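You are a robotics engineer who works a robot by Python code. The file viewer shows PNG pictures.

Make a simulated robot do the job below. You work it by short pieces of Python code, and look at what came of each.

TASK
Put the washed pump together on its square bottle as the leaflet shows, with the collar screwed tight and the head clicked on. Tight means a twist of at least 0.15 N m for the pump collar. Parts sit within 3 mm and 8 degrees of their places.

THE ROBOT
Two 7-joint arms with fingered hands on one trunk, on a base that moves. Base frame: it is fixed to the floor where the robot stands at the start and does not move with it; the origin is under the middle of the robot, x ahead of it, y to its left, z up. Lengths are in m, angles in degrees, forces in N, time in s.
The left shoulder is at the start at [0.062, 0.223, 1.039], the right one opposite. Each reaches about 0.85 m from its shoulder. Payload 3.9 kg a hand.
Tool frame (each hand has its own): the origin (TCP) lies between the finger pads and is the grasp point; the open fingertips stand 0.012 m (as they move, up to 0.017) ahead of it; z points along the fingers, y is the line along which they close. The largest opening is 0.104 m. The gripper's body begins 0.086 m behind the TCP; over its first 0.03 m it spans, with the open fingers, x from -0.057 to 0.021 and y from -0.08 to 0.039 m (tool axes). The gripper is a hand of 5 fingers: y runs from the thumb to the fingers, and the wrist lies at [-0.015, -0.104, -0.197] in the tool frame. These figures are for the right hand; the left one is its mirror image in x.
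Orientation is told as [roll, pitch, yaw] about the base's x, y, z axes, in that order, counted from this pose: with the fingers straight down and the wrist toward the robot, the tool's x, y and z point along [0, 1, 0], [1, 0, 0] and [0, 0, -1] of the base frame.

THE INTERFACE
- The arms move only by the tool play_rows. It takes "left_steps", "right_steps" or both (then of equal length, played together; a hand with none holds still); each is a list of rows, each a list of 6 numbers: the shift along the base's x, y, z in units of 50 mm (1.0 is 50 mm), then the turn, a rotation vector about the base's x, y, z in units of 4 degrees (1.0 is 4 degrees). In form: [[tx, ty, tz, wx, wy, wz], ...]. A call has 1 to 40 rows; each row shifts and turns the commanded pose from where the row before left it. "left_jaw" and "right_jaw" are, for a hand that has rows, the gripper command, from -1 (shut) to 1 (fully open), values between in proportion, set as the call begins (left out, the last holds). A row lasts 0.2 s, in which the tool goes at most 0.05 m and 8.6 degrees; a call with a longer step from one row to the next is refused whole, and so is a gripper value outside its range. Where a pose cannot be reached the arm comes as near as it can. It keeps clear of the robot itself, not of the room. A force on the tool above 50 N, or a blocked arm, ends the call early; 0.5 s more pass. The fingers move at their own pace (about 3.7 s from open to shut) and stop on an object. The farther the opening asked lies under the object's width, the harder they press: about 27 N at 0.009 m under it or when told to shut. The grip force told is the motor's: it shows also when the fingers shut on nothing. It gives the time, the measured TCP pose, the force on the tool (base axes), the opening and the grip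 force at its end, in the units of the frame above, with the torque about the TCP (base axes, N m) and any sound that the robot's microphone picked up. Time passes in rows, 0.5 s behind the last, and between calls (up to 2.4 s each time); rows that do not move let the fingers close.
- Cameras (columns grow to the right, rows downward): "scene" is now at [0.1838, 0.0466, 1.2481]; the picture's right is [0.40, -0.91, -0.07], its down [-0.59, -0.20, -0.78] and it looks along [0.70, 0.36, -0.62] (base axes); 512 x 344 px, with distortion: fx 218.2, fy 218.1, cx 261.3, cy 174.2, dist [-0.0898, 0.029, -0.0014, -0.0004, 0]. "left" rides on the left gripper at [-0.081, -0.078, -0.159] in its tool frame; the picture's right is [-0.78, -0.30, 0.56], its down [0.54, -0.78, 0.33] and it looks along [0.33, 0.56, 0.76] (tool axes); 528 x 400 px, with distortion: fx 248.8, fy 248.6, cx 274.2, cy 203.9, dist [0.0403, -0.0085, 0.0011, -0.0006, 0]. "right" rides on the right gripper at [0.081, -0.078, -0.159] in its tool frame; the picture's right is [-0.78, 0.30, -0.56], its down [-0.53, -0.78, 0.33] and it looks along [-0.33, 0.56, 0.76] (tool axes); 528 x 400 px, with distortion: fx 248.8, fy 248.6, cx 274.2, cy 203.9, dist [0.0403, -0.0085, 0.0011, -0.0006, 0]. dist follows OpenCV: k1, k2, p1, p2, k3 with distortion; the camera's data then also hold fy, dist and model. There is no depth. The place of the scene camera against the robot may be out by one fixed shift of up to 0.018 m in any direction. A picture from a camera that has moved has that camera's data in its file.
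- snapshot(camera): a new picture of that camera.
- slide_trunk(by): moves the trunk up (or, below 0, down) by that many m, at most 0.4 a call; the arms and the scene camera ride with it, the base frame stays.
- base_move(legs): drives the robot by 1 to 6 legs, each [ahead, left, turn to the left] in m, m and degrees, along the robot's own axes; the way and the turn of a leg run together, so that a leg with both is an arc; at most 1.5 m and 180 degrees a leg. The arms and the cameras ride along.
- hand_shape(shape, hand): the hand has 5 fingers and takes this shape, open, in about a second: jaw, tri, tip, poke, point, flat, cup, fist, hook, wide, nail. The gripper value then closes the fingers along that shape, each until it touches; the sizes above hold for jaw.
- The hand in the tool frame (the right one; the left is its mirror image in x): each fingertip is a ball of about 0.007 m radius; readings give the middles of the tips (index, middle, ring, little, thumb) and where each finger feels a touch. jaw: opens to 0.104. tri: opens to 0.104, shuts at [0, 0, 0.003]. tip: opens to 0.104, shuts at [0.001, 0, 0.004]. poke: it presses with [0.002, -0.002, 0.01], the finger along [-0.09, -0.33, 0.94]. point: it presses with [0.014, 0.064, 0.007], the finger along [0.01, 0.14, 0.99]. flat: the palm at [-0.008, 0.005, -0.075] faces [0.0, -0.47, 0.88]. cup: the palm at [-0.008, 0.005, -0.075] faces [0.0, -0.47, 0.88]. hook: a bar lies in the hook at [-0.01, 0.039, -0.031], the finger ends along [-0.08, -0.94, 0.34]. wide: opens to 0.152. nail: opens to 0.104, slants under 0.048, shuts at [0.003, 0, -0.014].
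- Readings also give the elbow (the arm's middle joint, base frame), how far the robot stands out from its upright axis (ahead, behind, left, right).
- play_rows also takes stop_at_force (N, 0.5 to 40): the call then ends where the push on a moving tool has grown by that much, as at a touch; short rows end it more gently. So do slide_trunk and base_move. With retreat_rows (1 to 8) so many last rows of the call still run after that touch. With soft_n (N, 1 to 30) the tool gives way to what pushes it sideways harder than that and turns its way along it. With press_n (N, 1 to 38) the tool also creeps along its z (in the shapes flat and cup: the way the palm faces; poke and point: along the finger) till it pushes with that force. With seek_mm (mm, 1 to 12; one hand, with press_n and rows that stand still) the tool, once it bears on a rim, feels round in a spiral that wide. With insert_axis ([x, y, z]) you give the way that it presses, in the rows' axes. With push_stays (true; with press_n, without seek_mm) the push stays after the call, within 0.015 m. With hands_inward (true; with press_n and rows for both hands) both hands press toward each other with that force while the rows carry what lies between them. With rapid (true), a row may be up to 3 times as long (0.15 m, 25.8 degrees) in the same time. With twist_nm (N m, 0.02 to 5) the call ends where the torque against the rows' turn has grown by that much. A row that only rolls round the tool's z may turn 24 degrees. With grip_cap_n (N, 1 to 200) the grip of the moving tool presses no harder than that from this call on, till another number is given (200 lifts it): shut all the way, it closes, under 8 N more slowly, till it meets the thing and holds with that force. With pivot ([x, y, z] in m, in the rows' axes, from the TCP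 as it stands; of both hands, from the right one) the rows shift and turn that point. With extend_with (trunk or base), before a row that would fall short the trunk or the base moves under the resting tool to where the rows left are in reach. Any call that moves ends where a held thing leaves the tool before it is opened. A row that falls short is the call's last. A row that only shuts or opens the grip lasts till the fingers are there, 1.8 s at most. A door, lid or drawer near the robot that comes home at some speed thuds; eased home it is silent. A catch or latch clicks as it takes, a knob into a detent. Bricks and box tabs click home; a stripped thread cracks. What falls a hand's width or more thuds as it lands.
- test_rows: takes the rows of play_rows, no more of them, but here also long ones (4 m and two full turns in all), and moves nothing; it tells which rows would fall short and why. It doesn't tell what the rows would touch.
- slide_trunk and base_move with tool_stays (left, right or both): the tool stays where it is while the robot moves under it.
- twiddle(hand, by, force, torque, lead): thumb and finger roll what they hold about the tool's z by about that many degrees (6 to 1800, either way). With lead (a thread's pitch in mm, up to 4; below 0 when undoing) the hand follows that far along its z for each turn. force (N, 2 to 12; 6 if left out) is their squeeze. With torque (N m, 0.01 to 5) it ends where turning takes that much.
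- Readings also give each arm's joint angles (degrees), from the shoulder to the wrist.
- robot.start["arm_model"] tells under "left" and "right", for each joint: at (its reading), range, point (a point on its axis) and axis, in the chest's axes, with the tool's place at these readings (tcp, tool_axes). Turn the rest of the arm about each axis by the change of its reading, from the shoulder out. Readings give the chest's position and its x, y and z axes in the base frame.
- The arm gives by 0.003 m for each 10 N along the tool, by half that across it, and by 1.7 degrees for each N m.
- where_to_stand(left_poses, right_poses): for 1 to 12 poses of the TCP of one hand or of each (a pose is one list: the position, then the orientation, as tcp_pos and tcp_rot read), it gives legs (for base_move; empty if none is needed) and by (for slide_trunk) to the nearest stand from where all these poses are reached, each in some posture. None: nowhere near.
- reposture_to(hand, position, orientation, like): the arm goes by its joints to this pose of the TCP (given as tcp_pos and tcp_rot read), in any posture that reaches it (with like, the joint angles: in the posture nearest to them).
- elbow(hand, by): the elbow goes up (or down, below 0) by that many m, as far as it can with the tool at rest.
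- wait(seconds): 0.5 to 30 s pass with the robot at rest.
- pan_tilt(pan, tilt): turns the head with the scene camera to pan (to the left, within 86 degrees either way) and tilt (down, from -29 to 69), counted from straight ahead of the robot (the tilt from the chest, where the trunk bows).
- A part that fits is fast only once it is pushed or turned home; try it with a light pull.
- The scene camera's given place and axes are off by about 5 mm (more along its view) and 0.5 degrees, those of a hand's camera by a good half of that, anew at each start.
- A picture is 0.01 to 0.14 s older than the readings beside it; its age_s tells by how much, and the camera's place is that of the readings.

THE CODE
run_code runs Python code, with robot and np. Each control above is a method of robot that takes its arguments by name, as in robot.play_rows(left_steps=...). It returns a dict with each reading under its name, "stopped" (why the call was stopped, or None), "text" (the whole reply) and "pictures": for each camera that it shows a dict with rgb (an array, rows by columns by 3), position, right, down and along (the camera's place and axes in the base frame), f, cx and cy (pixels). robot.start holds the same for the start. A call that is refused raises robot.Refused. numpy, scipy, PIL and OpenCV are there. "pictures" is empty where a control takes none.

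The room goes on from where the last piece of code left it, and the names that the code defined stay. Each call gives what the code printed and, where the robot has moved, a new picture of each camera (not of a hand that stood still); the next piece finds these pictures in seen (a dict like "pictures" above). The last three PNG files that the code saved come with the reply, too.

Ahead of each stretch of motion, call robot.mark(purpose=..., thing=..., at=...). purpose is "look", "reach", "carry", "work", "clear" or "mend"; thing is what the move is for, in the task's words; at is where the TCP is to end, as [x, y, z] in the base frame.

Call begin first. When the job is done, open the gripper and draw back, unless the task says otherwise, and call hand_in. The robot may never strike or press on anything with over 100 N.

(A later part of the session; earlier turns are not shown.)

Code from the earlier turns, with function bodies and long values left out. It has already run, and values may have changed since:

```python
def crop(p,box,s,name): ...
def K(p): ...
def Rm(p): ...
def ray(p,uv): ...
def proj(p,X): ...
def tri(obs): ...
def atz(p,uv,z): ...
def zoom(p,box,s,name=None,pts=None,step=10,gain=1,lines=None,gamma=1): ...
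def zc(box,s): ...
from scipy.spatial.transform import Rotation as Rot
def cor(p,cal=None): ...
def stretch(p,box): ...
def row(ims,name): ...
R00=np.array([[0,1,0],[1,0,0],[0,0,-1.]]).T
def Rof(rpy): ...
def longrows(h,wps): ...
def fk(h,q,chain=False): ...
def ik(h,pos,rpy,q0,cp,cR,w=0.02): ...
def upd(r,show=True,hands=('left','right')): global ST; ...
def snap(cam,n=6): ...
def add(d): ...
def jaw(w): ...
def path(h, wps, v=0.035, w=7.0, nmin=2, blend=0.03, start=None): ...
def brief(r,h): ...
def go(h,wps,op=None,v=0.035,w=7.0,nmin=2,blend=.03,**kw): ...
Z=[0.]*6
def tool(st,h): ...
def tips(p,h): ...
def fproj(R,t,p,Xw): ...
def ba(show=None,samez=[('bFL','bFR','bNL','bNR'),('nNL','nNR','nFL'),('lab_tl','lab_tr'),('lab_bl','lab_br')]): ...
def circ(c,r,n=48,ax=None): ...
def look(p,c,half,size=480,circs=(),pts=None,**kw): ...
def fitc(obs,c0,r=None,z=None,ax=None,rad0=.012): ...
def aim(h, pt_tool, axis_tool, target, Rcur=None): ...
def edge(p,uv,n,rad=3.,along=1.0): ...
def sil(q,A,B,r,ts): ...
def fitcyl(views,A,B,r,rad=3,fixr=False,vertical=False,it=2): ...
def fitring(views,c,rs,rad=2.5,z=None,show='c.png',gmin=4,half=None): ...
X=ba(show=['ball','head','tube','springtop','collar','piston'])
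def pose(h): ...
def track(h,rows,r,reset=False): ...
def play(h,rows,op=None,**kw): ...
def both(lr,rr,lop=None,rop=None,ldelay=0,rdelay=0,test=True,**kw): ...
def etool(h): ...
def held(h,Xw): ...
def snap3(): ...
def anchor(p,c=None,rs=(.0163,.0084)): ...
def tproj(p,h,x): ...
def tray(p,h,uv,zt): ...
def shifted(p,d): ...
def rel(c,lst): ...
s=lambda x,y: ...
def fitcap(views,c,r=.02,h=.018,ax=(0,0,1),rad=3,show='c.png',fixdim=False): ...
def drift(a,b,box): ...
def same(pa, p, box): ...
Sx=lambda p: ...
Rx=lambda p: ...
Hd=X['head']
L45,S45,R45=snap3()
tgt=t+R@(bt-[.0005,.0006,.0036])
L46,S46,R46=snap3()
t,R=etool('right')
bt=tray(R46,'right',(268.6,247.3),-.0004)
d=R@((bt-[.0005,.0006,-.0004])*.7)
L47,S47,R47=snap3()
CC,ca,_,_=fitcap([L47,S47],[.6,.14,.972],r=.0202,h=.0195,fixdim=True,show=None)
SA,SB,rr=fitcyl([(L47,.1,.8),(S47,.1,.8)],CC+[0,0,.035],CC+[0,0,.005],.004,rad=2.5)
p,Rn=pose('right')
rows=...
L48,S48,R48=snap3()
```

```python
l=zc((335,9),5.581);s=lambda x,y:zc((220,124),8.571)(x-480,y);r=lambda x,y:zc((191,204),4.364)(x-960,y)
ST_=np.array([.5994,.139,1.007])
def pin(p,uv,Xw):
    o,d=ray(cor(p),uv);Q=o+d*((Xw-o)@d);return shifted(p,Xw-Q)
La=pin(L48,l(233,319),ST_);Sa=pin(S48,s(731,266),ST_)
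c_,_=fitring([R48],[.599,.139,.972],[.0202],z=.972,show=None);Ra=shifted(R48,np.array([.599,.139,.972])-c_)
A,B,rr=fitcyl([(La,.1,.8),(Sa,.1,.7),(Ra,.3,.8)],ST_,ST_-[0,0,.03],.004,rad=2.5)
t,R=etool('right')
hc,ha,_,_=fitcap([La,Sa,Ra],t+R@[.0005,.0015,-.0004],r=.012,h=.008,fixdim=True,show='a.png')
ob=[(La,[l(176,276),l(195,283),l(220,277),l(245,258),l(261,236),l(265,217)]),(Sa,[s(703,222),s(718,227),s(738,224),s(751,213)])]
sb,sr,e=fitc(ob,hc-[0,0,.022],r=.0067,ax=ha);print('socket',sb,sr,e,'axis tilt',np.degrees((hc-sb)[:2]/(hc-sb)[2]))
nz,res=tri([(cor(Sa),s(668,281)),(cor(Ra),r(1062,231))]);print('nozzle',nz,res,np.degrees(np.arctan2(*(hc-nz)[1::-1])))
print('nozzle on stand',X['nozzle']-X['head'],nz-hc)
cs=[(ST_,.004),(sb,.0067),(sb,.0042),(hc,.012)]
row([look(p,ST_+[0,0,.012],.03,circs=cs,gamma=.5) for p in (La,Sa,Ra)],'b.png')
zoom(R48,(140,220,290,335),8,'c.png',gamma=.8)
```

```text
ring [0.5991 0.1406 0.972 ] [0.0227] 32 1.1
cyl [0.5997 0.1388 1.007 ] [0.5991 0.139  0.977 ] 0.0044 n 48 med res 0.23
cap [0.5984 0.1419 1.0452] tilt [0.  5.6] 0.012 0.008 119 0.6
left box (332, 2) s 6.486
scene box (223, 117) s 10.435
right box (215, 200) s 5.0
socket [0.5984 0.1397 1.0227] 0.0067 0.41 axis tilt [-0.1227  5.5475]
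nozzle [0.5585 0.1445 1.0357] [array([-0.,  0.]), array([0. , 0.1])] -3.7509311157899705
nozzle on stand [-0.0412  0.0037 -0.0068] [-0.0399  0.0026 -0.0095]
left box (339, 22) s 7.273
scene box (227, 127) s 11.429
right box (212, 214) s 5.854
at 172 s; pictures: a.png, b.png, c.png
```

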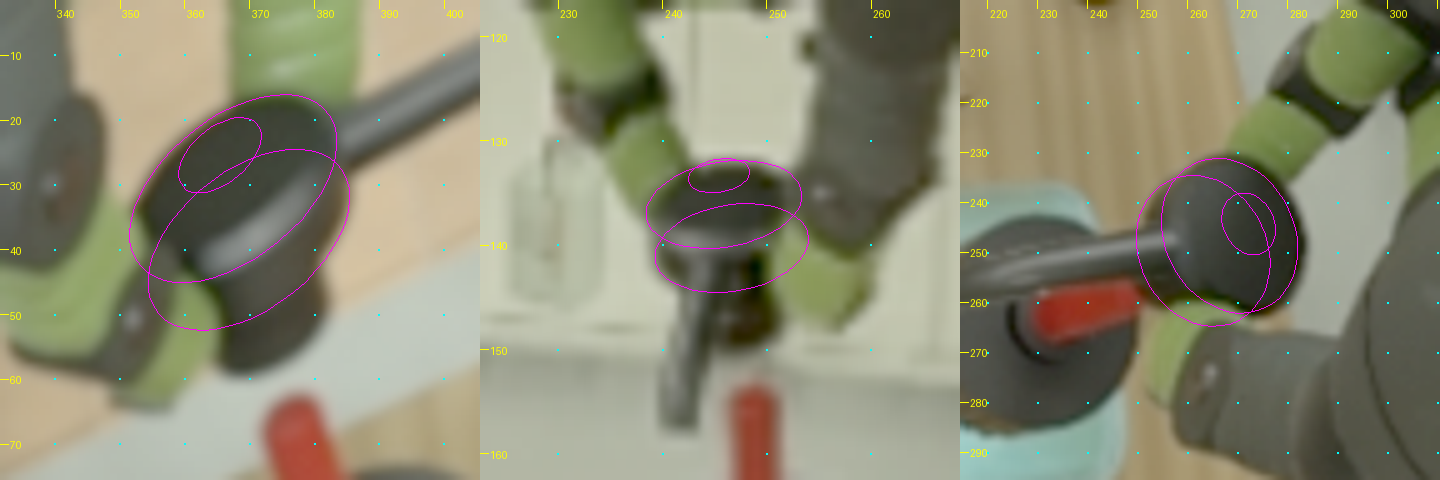

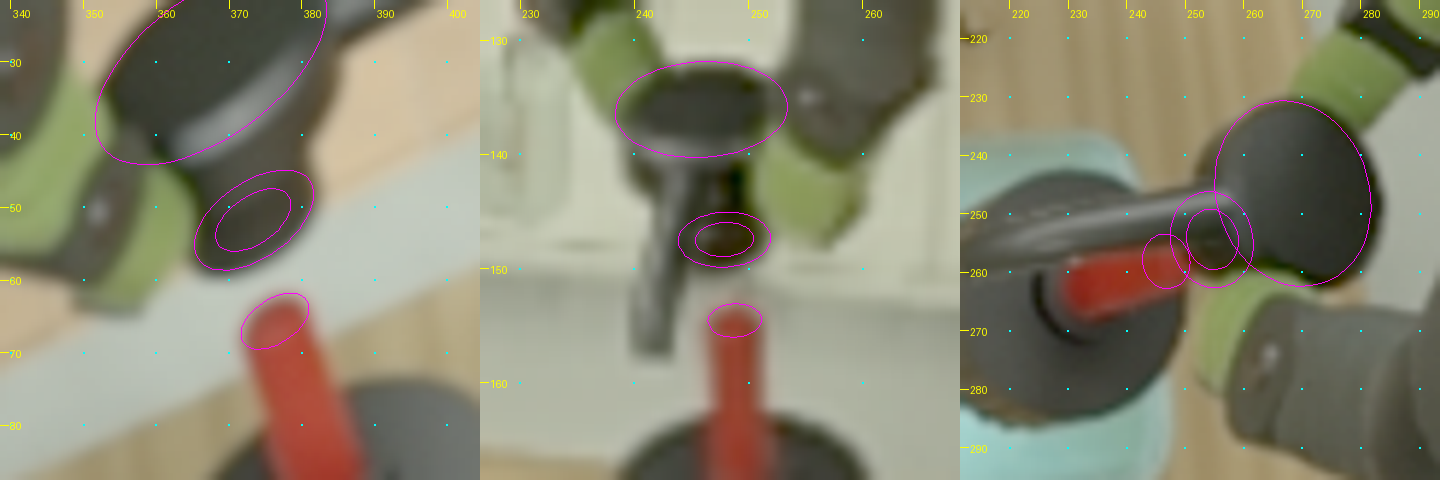

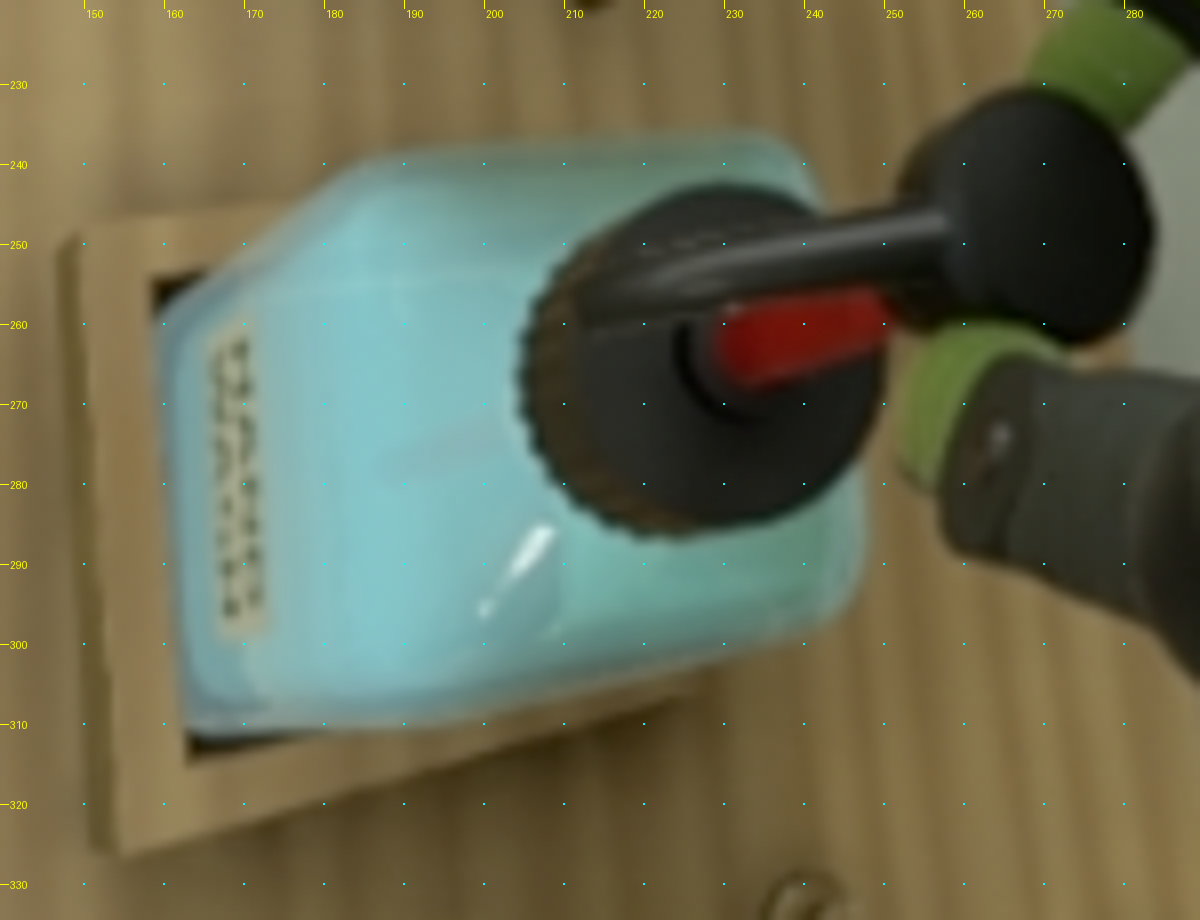

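```python
row([zoom(p,(235,225,290,272),9,gamma=.45) for p in (R46,R47,R48)],'a.png')
row([zoom(S48,(234,128,260,162),22,gamma=.45,step=5),zoom(L48,(348,12,392,78),11.3,gamma=.45,step=5)],'b.png')
r=zc((140,220),8)
a1,a2=atz(cor(R48),r(257,311),.8966),atz(cor(R48),r(272,640),.8966);print('label yaw',np.degrees(np.arctan2(-(a1-a2)[0],(a1-a2)[1])))
a1,a2=atz(cor(R48),r(75,228),.8397),atz(cor(R48),r(118,860),.8397);print('nest yaw',np.degrees(np.arctan2(-(a1-a2)[0],(a1-a2)[1])))
a1,a2=atz(cor(R48),r(420,146),.93),atz(cor(R48),r(740,130),.93);print('side yaw',np.degrees(np.arctan2((a2-a1)[1],(a2-a1)[0])))
a1,a2=atz(cor(R48),r(470,722),.93),atz(cor(R48),r(800,636),.93);print('side yaw',np.degrees(np.arctan2((a2-a1)[1],(a2-a1)[0])))
```

```text
label yaw -6.962209710048883
nest yaw -4.4310114785850985
side yaw -7.140840855532095
side yaw -5.308838444116304
at 172 s; pictures: a.png, b.png
```

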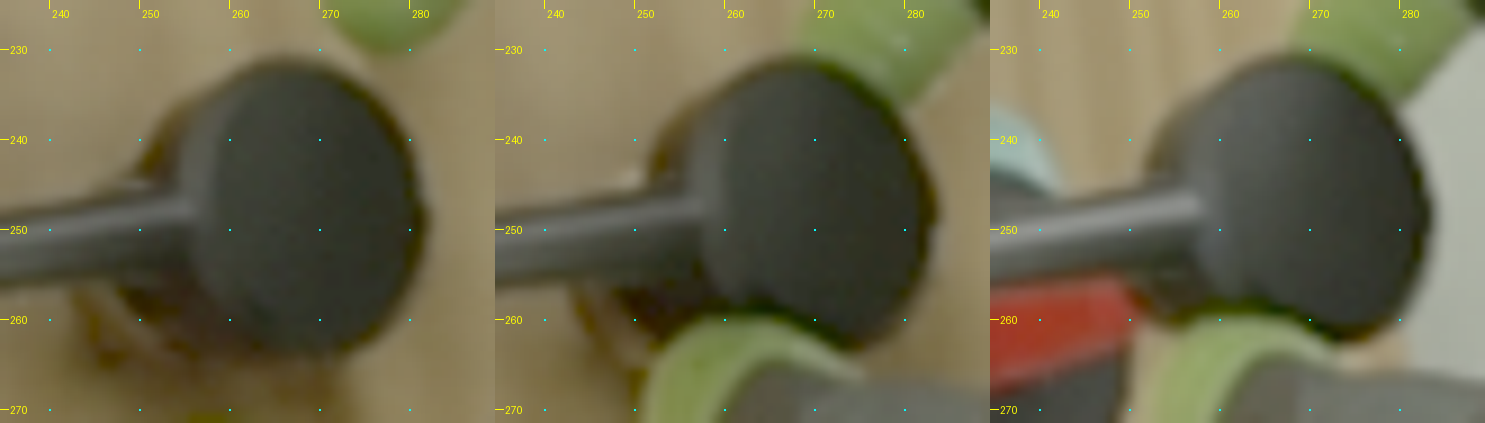

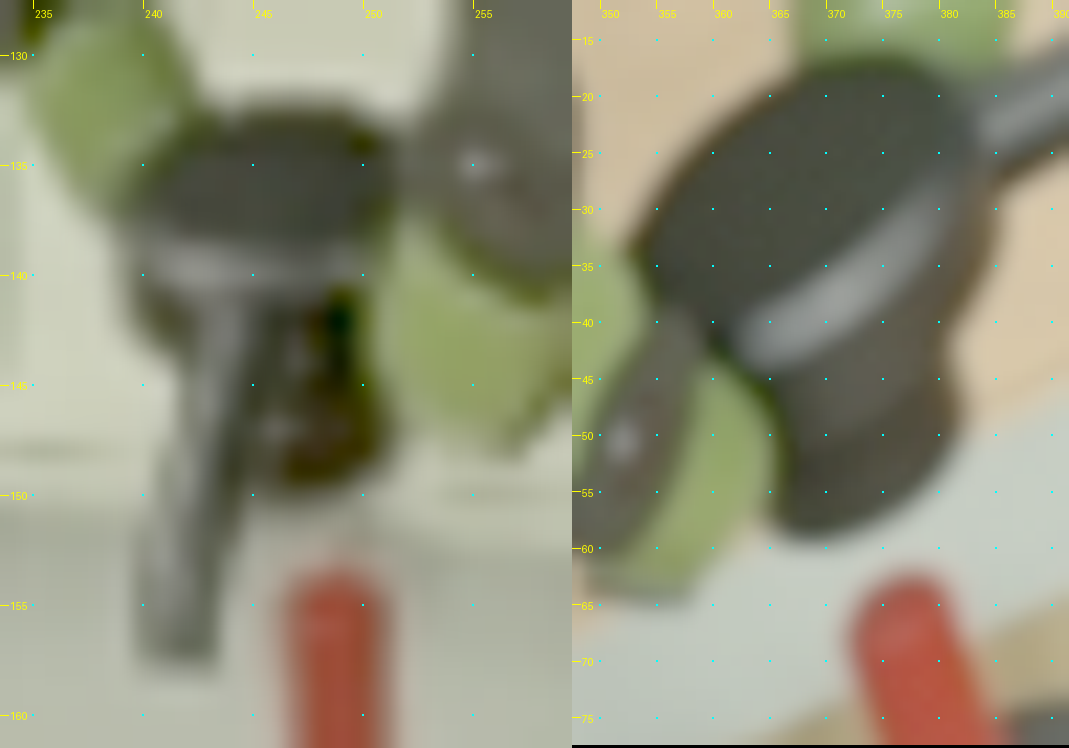

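```python
skt=held('right',[.5984,.1403,1.0225])
Rn=Rot.from_rotvec([1.5,0,0],degrees=True)*Rof([0,0,48])
p=ST_+[0,0,.003]-Rn.as_matrix()@R00@skt
go('right',[(p,Rn)],v=.005,w=1.5)
L49,S49,R49=snap3()
La,Sa=same(La,L49,(365,85,460,200)),same(Sa,S49,(225,168,280,240))
t,R=etool('right');sb=t+R@skt
cs=[(ST_,.004),(ST_+[0,0,.003],.0067),(ST_+[0,0,.025],.012)]
row([look(p,ST_+[0,0,.008],.022,size=640,circs=cs,gamma=.5) for p in (La,Sa)],'a.png')
row([look(p,ST_+[0,0,.008],.022,size=480,gamma=.5) for p in (La,Sa,R49)],'b.png')
```

```text
t: 172.9 | right_tcp_pos: [0.6013, 0.1373, 1.0319] | right_tcp_rot: [0.9, -1.2, 48.0] | right_wrist_force: [-0.9, 0.2, -0.4] | right_moment: [0.01, 0.0, -0.01] | right_opening: 0.0194 | right_grasp_force: 6.6 | right_shape: tip | right_fingertips: [[-0.0003, 0.0178, 0.0036], [-0.0082, -0.0019, -0.0591], [-0.0247, -0.0032, -0.0662], [-0.0366, -0.0052, -0.0708], [-0.0003, -0.0161, 0.0027]] | right_touch: [[0.0001, 0.0133, 0.0047], -, -, -, [-0.0001, -0.0126, 0.0028]] | right_joint angles: [127.5, 23.4, -88.3, 99.0, -83.0, 64.6, -146.6] | right joints allow a turn about the tool's z of: [130.0, -20.0] | stopped: None
  est right [0.601  0.1375 1.0306] [ 1.  -1.1 48. ]
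left box (351, 35) s 13.913
scene box (233, 135) s 21.333
left box (351, 35) s 10.435
scene box (233, 135) s 16.0
right box (225, 222) s 7.742
at 173 s; pictures: scene, right, a.png, b.png
```

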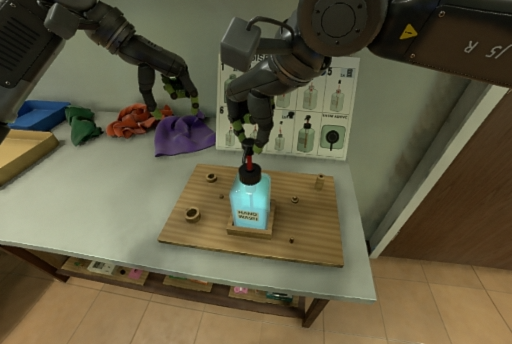

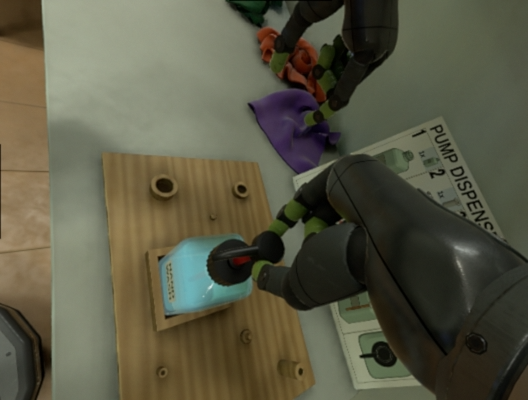

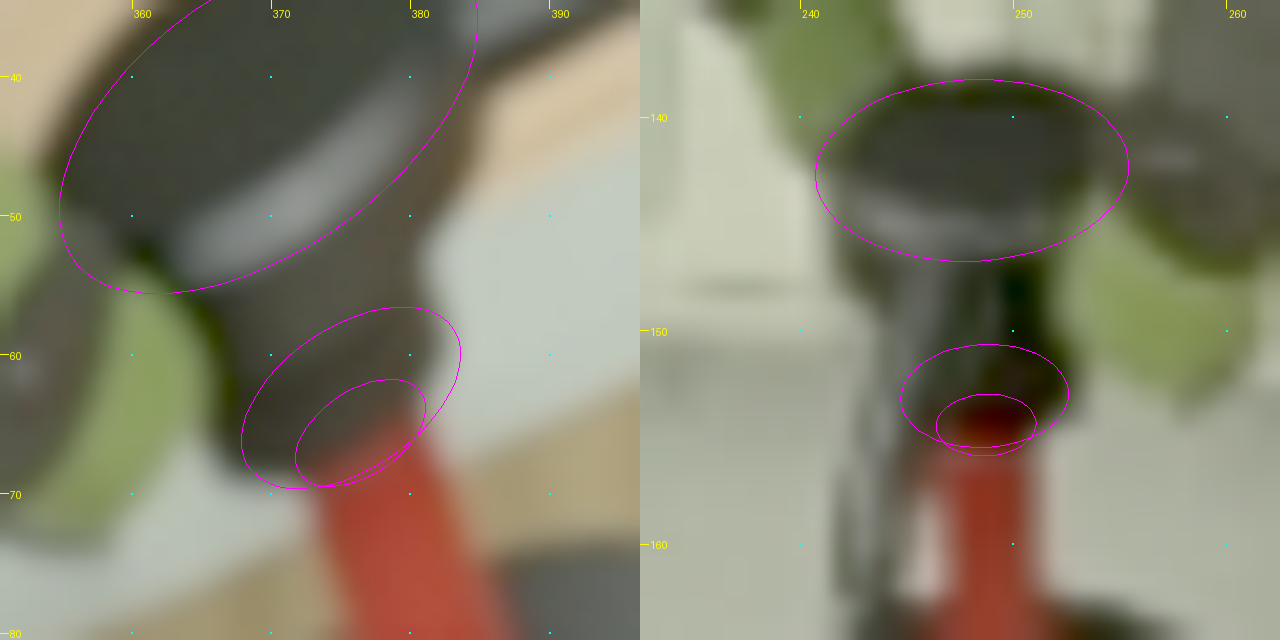

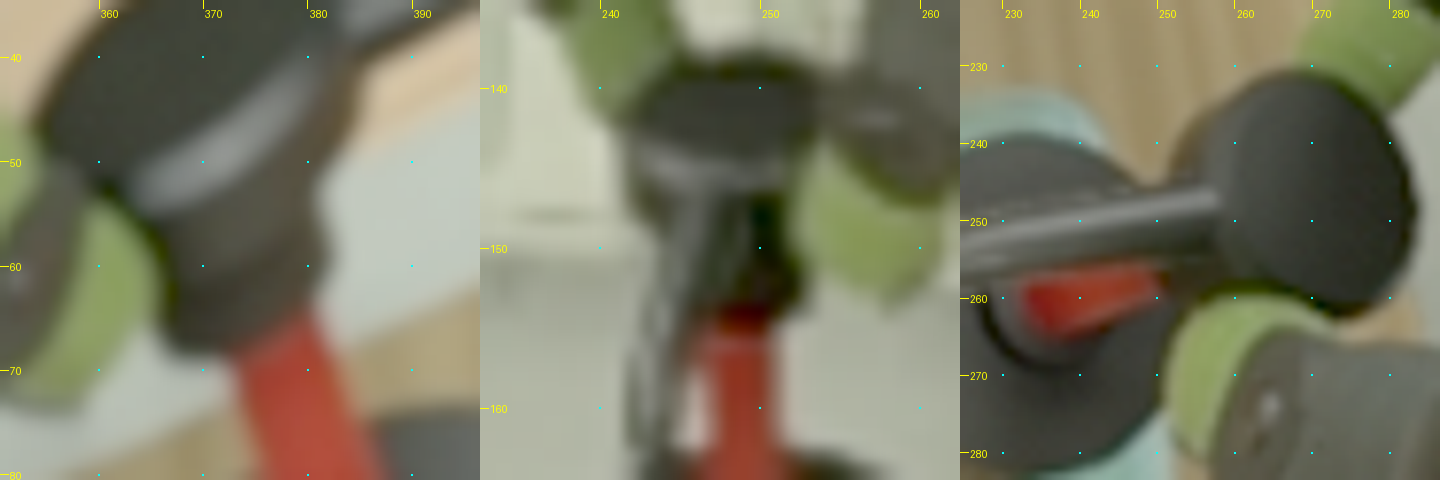

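```python
p,Rn=pose('right');d=np.array([-.0012,.0005,0])
go('right',[(p+d-[0,0,.001],Rn),(p+d-[0,0,.018],Rn)],v=.002,blend=.0005,stop_at_force=3)
L50,S50,R50=snap3()
La,Sa=same(La,L50,(365,95,460,200)),same(Sa,S50,(225,175,280,240))
t,R=etool('right');sb=t+R@skt;print(sb)
cs=[(ST_,.004),(ST_*[1,1,0]+[0,0,sb[2]],.0067)]
row([look(p,ST_+[0,0,-.003],.032,size=480,circs=cs,gamma=.5) for p in (La,Sa,R50)],'b.png')
```

```text
t: 174.8 | right_tcp_pos: [0.6002, 0.1385, 1.0254] | right_tcp_rot: [0.9, -1.1, 48.0] | right_wrist_force: [-0.1, 0.2, 0.1] | right_moment: [0.03, 0.01, 0.0] | right_opening: 0.0204 | right_grasp_force: 6.7 | right_shape: tip | right_fingertips: [[-0.0003, 0.0178, 0.0036], [-0.0082, -0.0019, -0.0591], [-0.0247, -0.0032, -0.0662], [-0.0366, -0.0052, -0.0708], [-0.0007, -0.0185, 0.0026]] | right_touch: [[-0.0001, 0.0126, 0.0042], -, -, -, [0.0001, -0.0119, 0.0027]] | right_joint angles: [127.0, 23.5, -88.6, 100.0, -83.8, 64.2, -145.8] | right joints allow a turn about the tool's z of: [130.0, -20.0] | stopped in row 7 (right hand): the force on the tool changed by as much as was asked; the commanded pose now lies on the row's line, as far along as the tool got | stopped: stopped in row 7 (right hand): the force on the tool changed by as much as was asked; the commanded pose now lies on the row's line, as far along as the tool got
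  est right [0.6002 0.1385 1.0254] [ 0.9 -1.1 48. ]
[0.5988 0.1399 1.0054]
left box (344, 34) s 7.273
scene box (226, 133) s 10.909
right box (211, 207) s 5.333
at 175 s; pictures: scene, right, b.png
```

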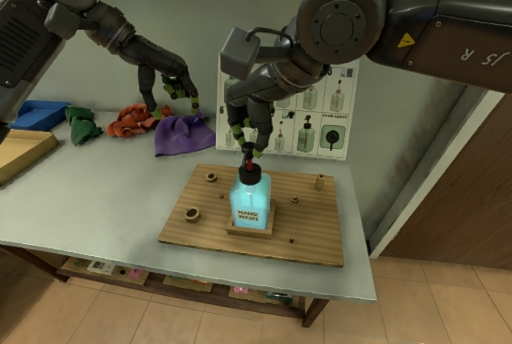

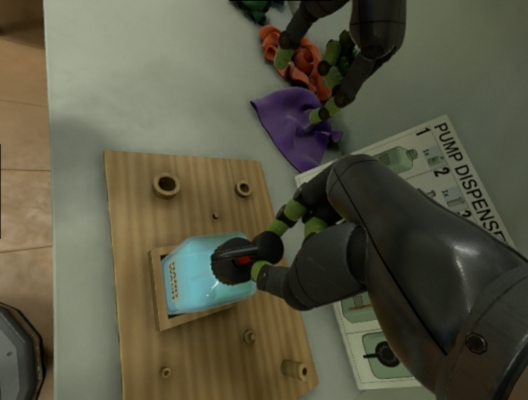

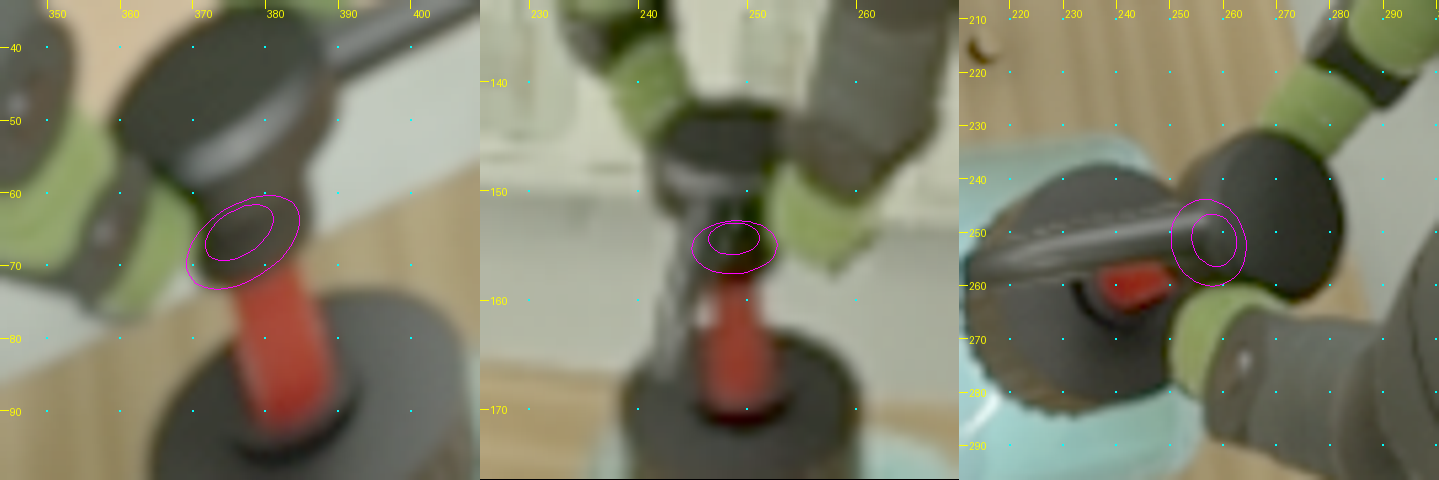

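```python
robot.mark(purpose='work',thing='pump head',at=[.6007,.1385,1.004])
p,Rn=pose('right');d=np.array([.0006,0,0])
go('right',[(p+d-[0,0,.004],Rn),(p+d-[0,0,.024],Rn)],v=.002,blend=.001,stop_at_force=12,grip_cap_n=18,op=0.0)
L51,S51,R51=snap3()
La,Sa=same(La,L51,(365,110,460,200)),same(Sa,S51,(225,182,280,240))
t,R=etool('right');sb=t+R@skt;print(sb)
cs=[(ST_*[1,1,0]+[0,0,sb[2]],.0067)]
row([look(p,ST_+[0,0,-.012],.032,size=480,circs=cs,gamma=.5) for p in (La,Sa,R51)],'b.png')
```

```text
t: 177.7 | right_tcp_pos: [0.5999, 0.1379, 1.0165] | right_tcp_rot: [0.8, -1.7, 47.9] | right_wrist_force: [-0.3, 0.0, 2.5] | right_moment: [-0.01, -0.01, 0.01] | right_opening: 0.0206 | right_grasp_force: 18.0 | right_shape: tip | right_fingertips: [[-0.0004, 0.0165, 0.003], [-0.0082, -0.0019, -0.0591], [-0.026, -0.0044, -0.0654], [-0.0368, -0.0054, -0.0699], [-0.0002, -0.0167, 0.0025]] | right_touch: [[0.0, 0.0133, 0.0033], -, -, -, [-0.0008, -0.0115, 0.0024]] | right_joint angles: [126.1, 23.9, -88.9, 101.2, -85.4, 63.2, -144.8] | right joints allow a turn about the tool's z of: [130.0, -20.0] | heard: snap | stopped in row 12 (right hand): the force on the tool changed by as much as was asked; the commanded pose now lies on the row's line, as far along as the tool got | stopped: stopped in row 12 (right hand): the force on the tool changed by as much as was asked; the commanded pose now lies on the row's line, as far along as the tool got
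  est right [0.5999 0.1379 1.0165] [ 0.8 -1.7 47.9]
[0.5987 0.1394 0.9965]
left box (346, 42) s 7.273
scene box (228, 138) s 11.429
right box (210, 211) s 5.333
at 178 s; pictures: scene, right, b.png
```

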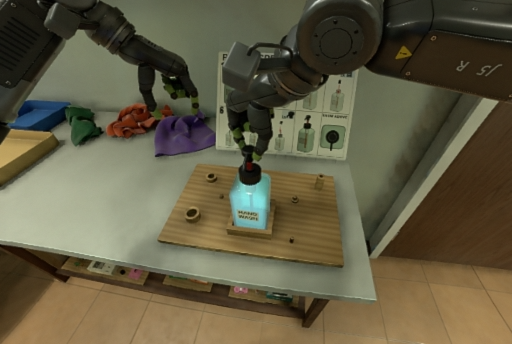

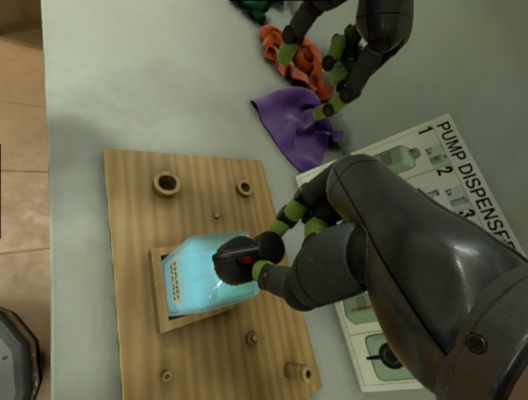

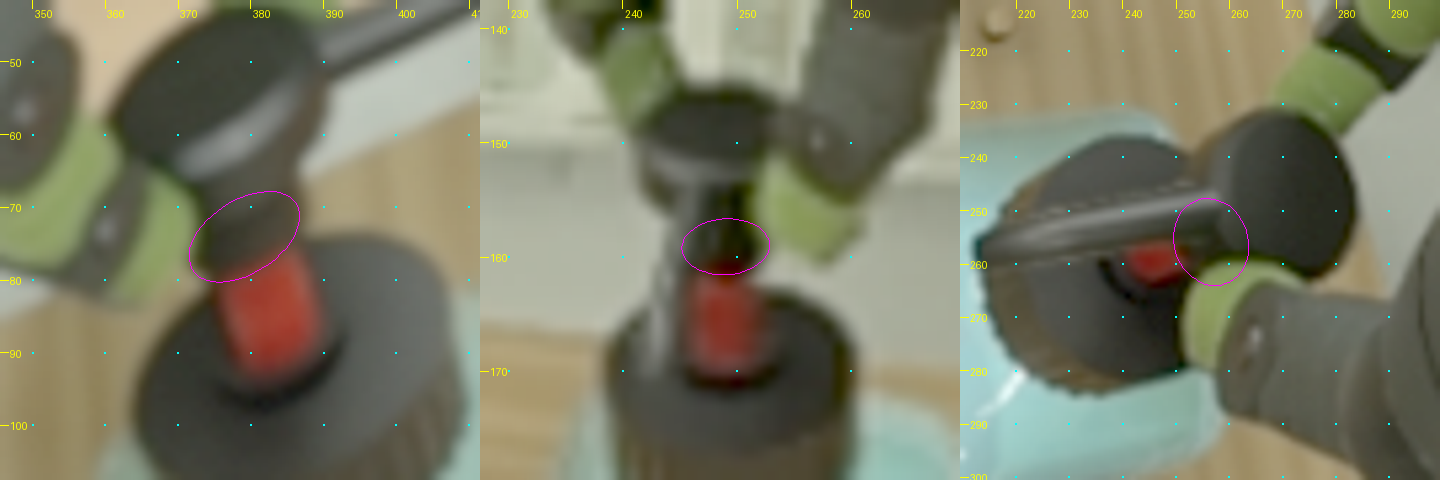

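```python
r=play('right',[[0,0,-.001/.05,0,0,0]]*4,stop_at_force=6)
zhome=r['right_tcp_pos'][2]
r=play('right',[[0,0,.0015/.05,0,0,0]]*2+[Z]*2)
r=play('right',[[0,0,.0008/.05,0,0,0]]*8+[Z]*2,stop_at_force=1.5)
L52,S52,R52=snap3()
row([look(p,ST_+[0,0,-.012],.032,size=480,gamma=.5) for p in (L52,S52,R52)],'b.png')
```

```text
t: 179.4 | right_tcp_pos: [0.6, 0.1375, 1.0165] | right_tcp_rot: [1.1, -1.5, 47.8] | right_wrist_force: [-0.4, 1.2, 2.0] | right_moment: [-0.02, 0.01, 0.0] | right_opening: 0.0206 | right_grasp_force: 18.4 | right_shape: tip | right_fingertips: [[-0.0004, 0.0165, 0.003], [-0.0082, -0.0019, -0.0591], [-0.026, -0.0044, -0.0654], [-0.0368, -0.0054, -0.0699], [-0.0002, -0.0167, 0.0025]] | right_touch: [[-0.0002, 0.0142, 0.0031], -, -, -, [0.0002, -0.0122, 0.0029]] | right_joint angles: [125.9, 24.0, -88.7, 100.9, -85.1, 63.4, -145.0] | right joints allow a turn about the tool's z of: [130.0, -20.0] | stopped in row 4 (right hand): the force on the tool changed by as much as was asked; the commanded pose now lies on the row's line, as far along as the tool got | stopped: stopped in row 4 (right hand): the force on the tool changed by as much as was asked; the commanded pose now lies on the row's line, as far along as the tool got
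  est right [0.6    0.1375 1.0165] [ 1.1 -1.5 47.8]
t: 180.3 | right_tcp_pos: [0.5997, 0.1391, 1.02] | right_tcp_rot: [1.0, -1.5, 47.8] | right_wrist_force: [0.1, 0.5, -0.3] | right_mean force: [-0.09, -0.57, -0.66] | right_moment: [-0.01, -0.01, 0.01] | right_opening: 0.0206 | right_grasp_force: 18.8 | right_shape: tip | right_fingertips: [[-0.0004, 0.0165, 0.003], [-0.0082, -0.0019, -0.0591], [-0.0251, -0.0048, -0.0666], [-0.0375, -0.0048, -0.0712], [0.0001, -0.0177, 0.0033]] | right_touch: [[-0.0003, 0.0125, 0.0031], -, -, -, [0.0014, -0.0118, 0.0036]] | right_joint angles: [126.1, 23.8, -88.5, 100.6, -84.9, 63.6, -145.2] | right joints allow a turn about the tool's z of: [130.0, -20.0] | stopped: None
  est right [0.5999 0.138  1.0196] [ 1.1 -1.5 47.8]
t: 182.7 | right_tcp_pos: [0.6001, 0.1371, 1.0251] | right_tcp_rot: [1.1, -1.5, 47.8] | right_wrist_force: [-0.2, 0.2, -0.7] | right_moment: [-0.01, -0.02, -0.05] | right_opening: 0.0205 | right_grasp_force: 18.1 | right_shape: tip | right_fingertips: [[-0.0004, 0.0165, 0.003], [-0.0082, -0.0019, -0.0591], [-0.0251, -0.0048, -0.0666], [-0.0375, -0.0048, -0.0712], [-0.0001, -0.0166, 0.0035]] | right_touch: [[-0.0007, 0.0129, 0.003], -, -, -, [-0.0003, -0.0127, 0.0032]] | right_joint angles: [126.4, 23.9, -88.0, 100.2, -84.3, 64.2, -145.7] | right joints allow a turn about the tool's z of: [130.0, -20.0] | stopped in row 9 (right hand): the force on the tool changed by as much as was asked; the commanded pose now lies on the row's line, as far along as the tool got | stopped: stopped in row 9 (right hand): the force on the tool changed by as much as was asked; the commanded pose now lies on the row's line, as far along as the tool got
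  est right [0.6001 0.1371 1.0251] [ 1.1 -1.5 47.8]
left box (344, 40) s 7.273
scene box (228, 138) s 11.429
right box (206, 212) s 5.581
at 183 s; pictures: scene, right, b.png
```

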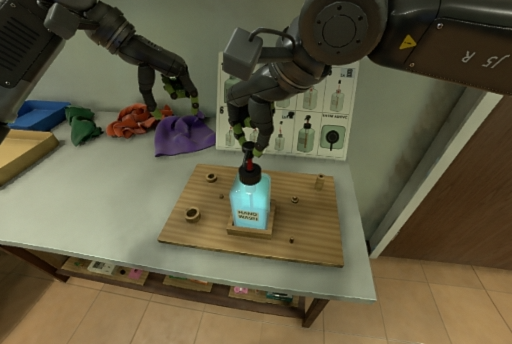

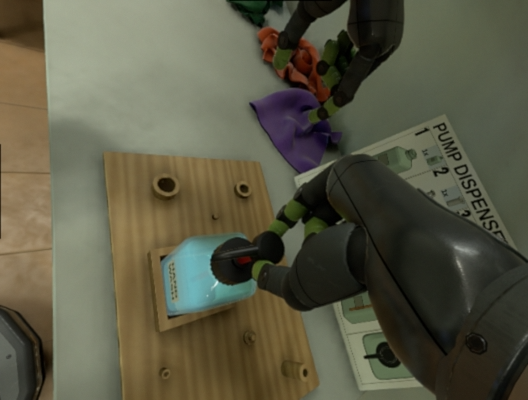

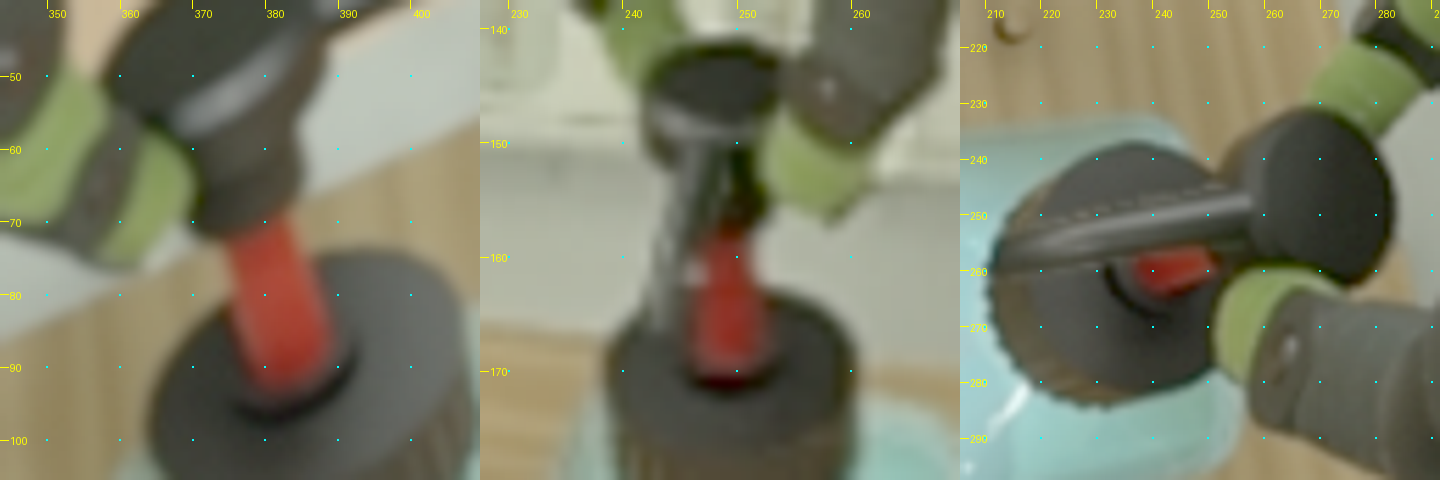

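```python
r=play('right',[[0,0,.0007/.05,0,0,0]]*2+[Z]*4)
L53,S53,R53=snap3()
row([look(p,ST_+[0,0,-.025],.04,size=480,gamma=.5) for p in (L52,L53,S53)],'b.png')
```

```text
t: 183.9 | right_tcp_pos: [0.5997, 0.1367, 1.0249] | right_tcp_rot: [1.1, -1.5, 47.8] | right_wrist_force: [0.2, -0.1, -3.0] | right_mean force: [0.32, 0.49, -2.9] | right_moment: [0.02, -0.01, -0.01] | right_opening: 0.0201 | right_grasp_force: 18.2 | right_shape: tip | right_fingertips: [[-0.0004, 0.0165, 0.003], [-0.0082, -0.0019, -0.0591], [-0.0251, -0.0048, -0.0666], [-0.0375, -0.0048, -0.0712], [-0.0001, -0.0166, 0.0035]] | right_touch: [[-0.001, 0.0125, 0.003], -, -, -, [-0.0001, -0.012, 0.0027]] | right_joint angles: [126.5, 23.9, -87.9, 100.2, -84.1, 64.3, -145.7] | right joints allow a turn about the tool's z of: [130.0, -20.0] | stopped: None
  est right [0.6   0.137 1.026] [ 1.1 -1.5 47.8]
left box (341, 42) s 6.0
left box (341, 42) s 6.0
scene box (223, 139) s 9.231
at 184 s; pictures: scene, b.png
```

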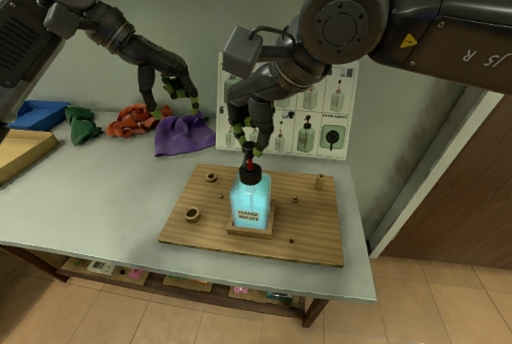

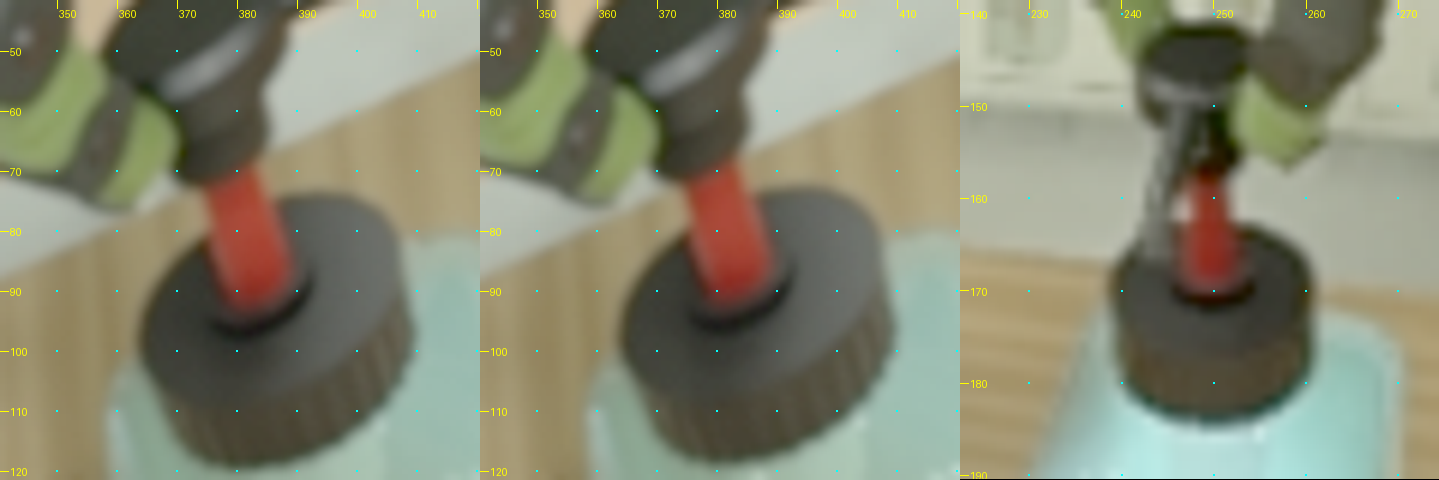

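```python
p,Rn=pose('right')
go('right',[([.6,.138,1.016],Rn)],v=.003)
robot.mark(purpose='clear',thing='pump head',at=[.58,-.06,1.08])
play('right',[Z]*3,op=.048)
p,Rn=pose('right')
go('right',[(p+[0,0,.045],Rn),([.58,-.06,1.07],[0,0,35])],v=.02,blend=.02)
L54,S54,R54=snap3()
row([look(p,[.595,.14,.985],.05,size=480,gamma=.55) for p in (L54,S54,R54)],'b.png')
row([look(p,[.595,.14,.92],.12,size=480,gamma=.8,step=50) for p in (L54,S54,R54)],'a.png')
```

```text
t: 185.5 | right_tcp_pos: [0.5992, 0.1379, 1.0172] | right_tcp_rot: [1.2, -1.6, 47.9] | right_wrist_force: [-0.3, 1.2, 1.6] | right_moment: [0.02, 0.02, -0.04] | right_opening: 0.0202 | right_grasp_force: 18.2 | right_shape: tip | right_fingertips: [[-0.0004, 0.0165, 0.003], [-0.0082, -0.0019, -0.0591], [-0.0251, -0.0048, -0.0666], [-0.0375, -0.0048, -0.0712], [-0.0001, -0.0166, 0.0035]] | right_touch: [[-0.0007, 0.0127, 0.0035], -, -, -, [-0.0003, -0.012, 0.0034]] | right_joint angles: [125.7, 24.0, -88.4, 101.0, -85.3, 63.5, -145.0] | right joints allow a turn about the tool's z of: [130.0, -20.0] | stopped: None
  est right [0.5998 0.138  1.0164] [ 1.1 -1.5 47.8]
t: 187.5 | right_tcp_pos: [0.601, 0.1366, 1.0161] | right_tcp_rot: [1.2, -1.4, 47.9] | right_wrist_force: [0.7, 0.2, 0.6] | right_mean force: [0.0, -0.1, 0.83] | right_moment: [0.0, -0.01, -0.02] | right_opening: 0.0474 | right_grasp_force: 0.1 | right_shape: tip | right_fingertips: [[0.0005, 0.0313, 0.0036], [-0.0095, -0.0044, -0.0462], [-0.0253, -0.0072, -0.0546], [-0.0368, -0.0083, -0.0623], [-0.0002, -0.032, 0.0029]] | right_joint angles: [125.7, 24.0, -88.5, 101.0, -85.4, 63.5, -145.0] | right joints allow a turn about the tool's z of: [130.0, -20.0] | stopped: None
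  est right [0.6001 0.1376 1.0163] [ 1.2 -1.5 47.9]
t: 191.6 | right_tcp_pos: [0.5802, -0.0592, 1.0704] | right_tcp_rot: [-0.1, -0.1, 35.2] | right_wrist_force: [0.6, 0.9, -0.3] | right_moment: [0.0, 0.0, 0.0] | right_opening: 0.0474 | right_grasp_force: 0.1 | right_shape: tip | right_fingertips: [[0.0005, 0.0313, 0.0036], [-0.0095, -0.0044, -0.0462], [-0.0253, -0.0072, -0.0546], [-0.0356, -0.0087, -0.0611], [-0.0002, -0.032, 0.0029]] | right_joint angles: [132.6, 52.1, -85.1, 110.7, -77.6, 77.3, -151.3] | right joints allow a turn about the tool's z of: [160.0, -10.0] | stopped: None
  est right [ 0.5801 -0.0598  1.0701] [-0.  -0.  35.1]
left box (335, 29) s 4.706
scene box (215, 133) s 7.273
right box (106, 50) s 5.333
left box (293, 15) s 2.308
scene box (177, 119) s 3.333
right box (46, 34) s 2.526
at 192 s; pictures: scene, right, b.png, a.png
```

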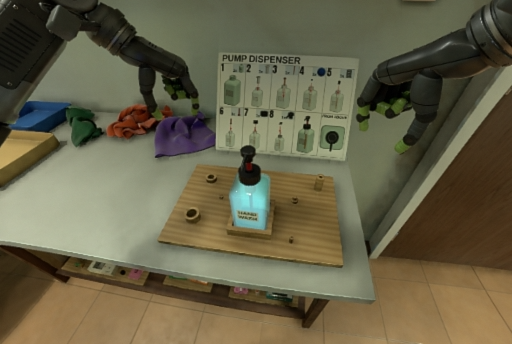

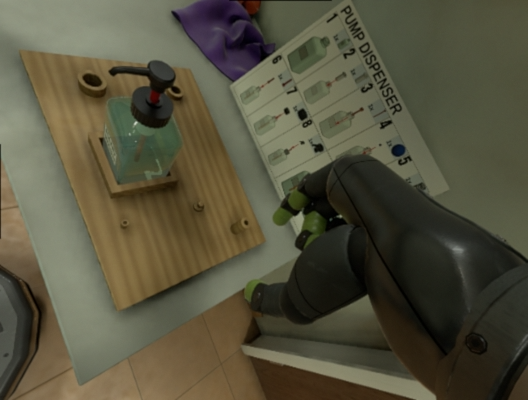

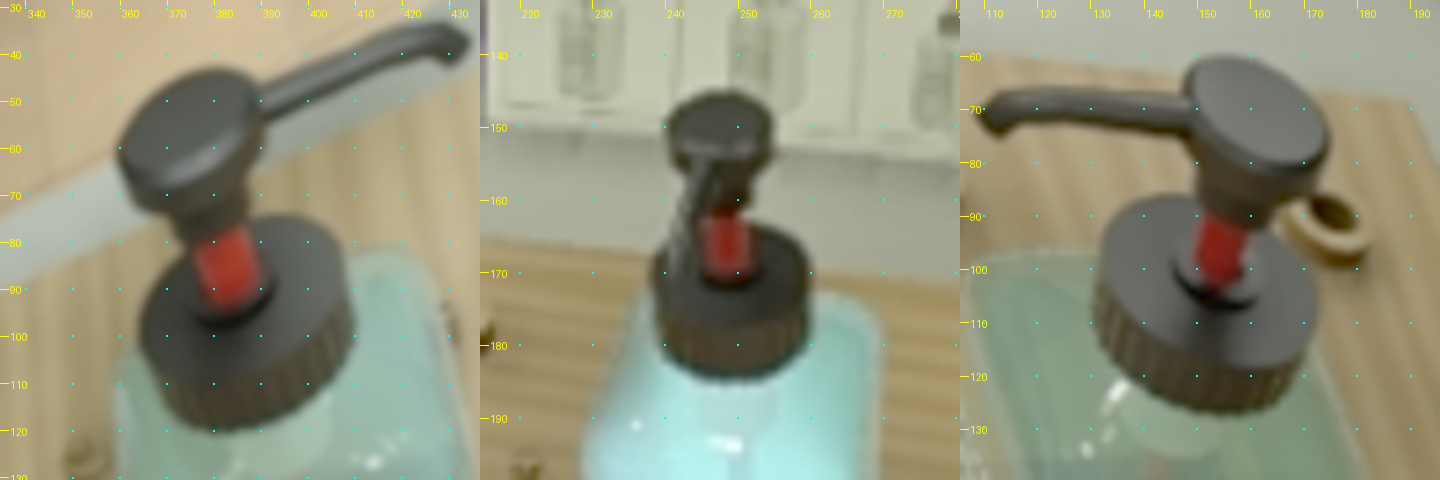

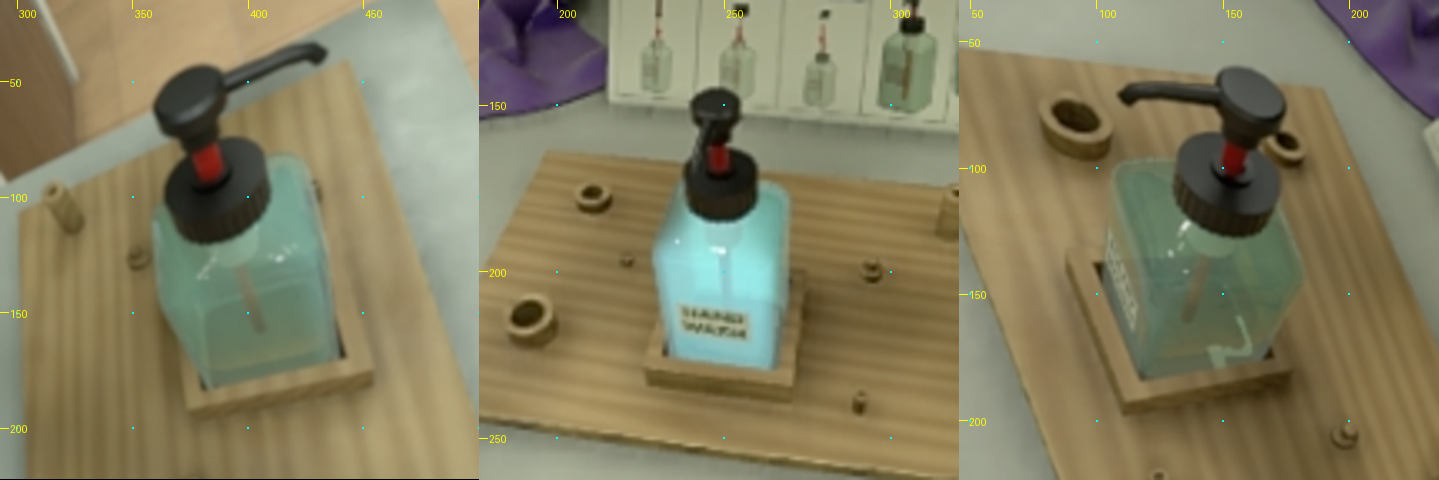

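```python
l=zc((335,29),4.706);s=lambda x,y:zc((215,133),7.273)(x-480,y);r=lambda x,y:zc((106,50),5.333)(x-960,y)
a,b_,c=cor(L54),cor(S54),cor(R54)
ht_,e1=tri([(a,l(186,123)),(b_,s(720,119)),(c,r(1257,108))])
nz,e2=tri([(a,l(451,52)),(b_,s(677,284)),(c,r(995,123))])
ct_,e3=tri([(a,l(233,283)),(b_,s(729,263)),(c,r(1216,272))])
print(ht_,e1,nz,e2,ct_,e3);print('nozzle yaw',np.degrees(np.arctan2(*(ht_-nz)[1::-1])),'head-collar',ht_-ct_)
row([zoom(S54,(222,195,277,242),12),zoom(R54,(85,90,190,200),6,gamma=.7)],'a.png')
```

```text
[0.5986 0.1408 1.0205] [array([-0.7, -0.9]), array([-0.7,  0.2]), array([0.2, 0.9])] [0.5577 0.1456 1.0087] [array([0.5, 0.2]), array([-0.3, -1. ]), array([-0.5,  1.6])] [0.5989 0.1399 0.9761] [array([-0.3, -0.2]), array([-0.2,  0. ]), array([-0.1,  0.2])]
nozzle yaw -6.764125509193111 head-collar [-0.0003  0.0009  0.0444]
at 192 s; pictures: a.png
```

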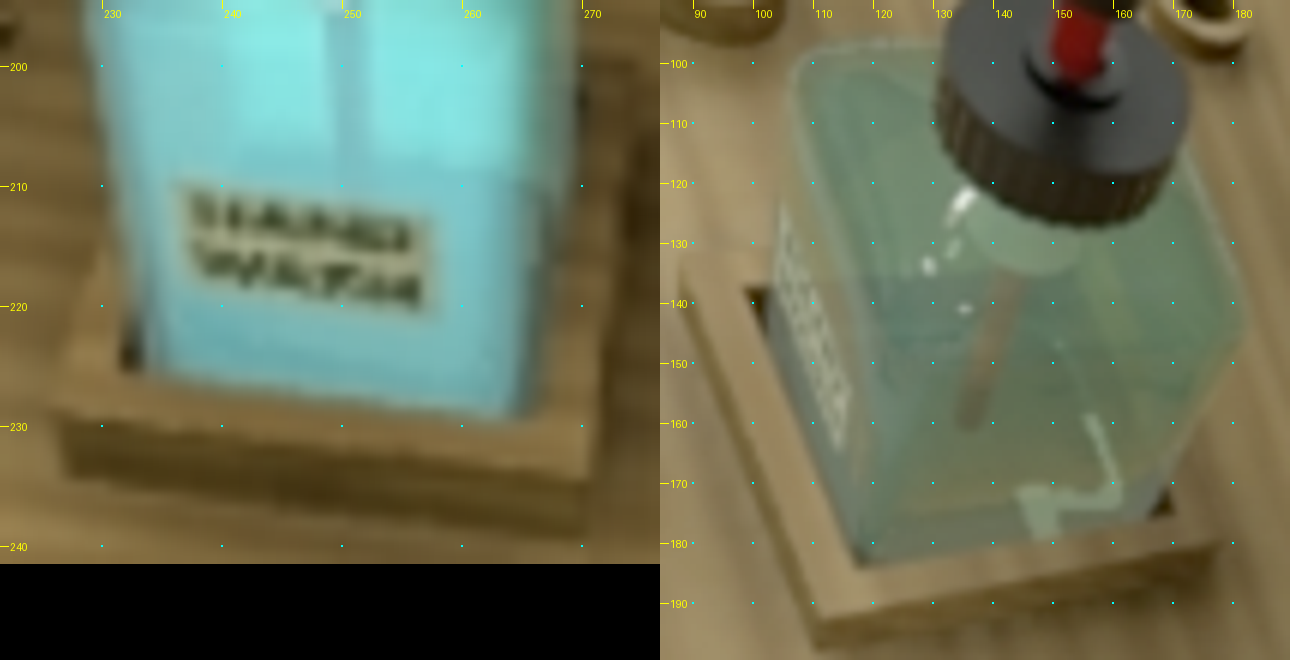

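Request:
hand_in()

```text
Handed in.
```

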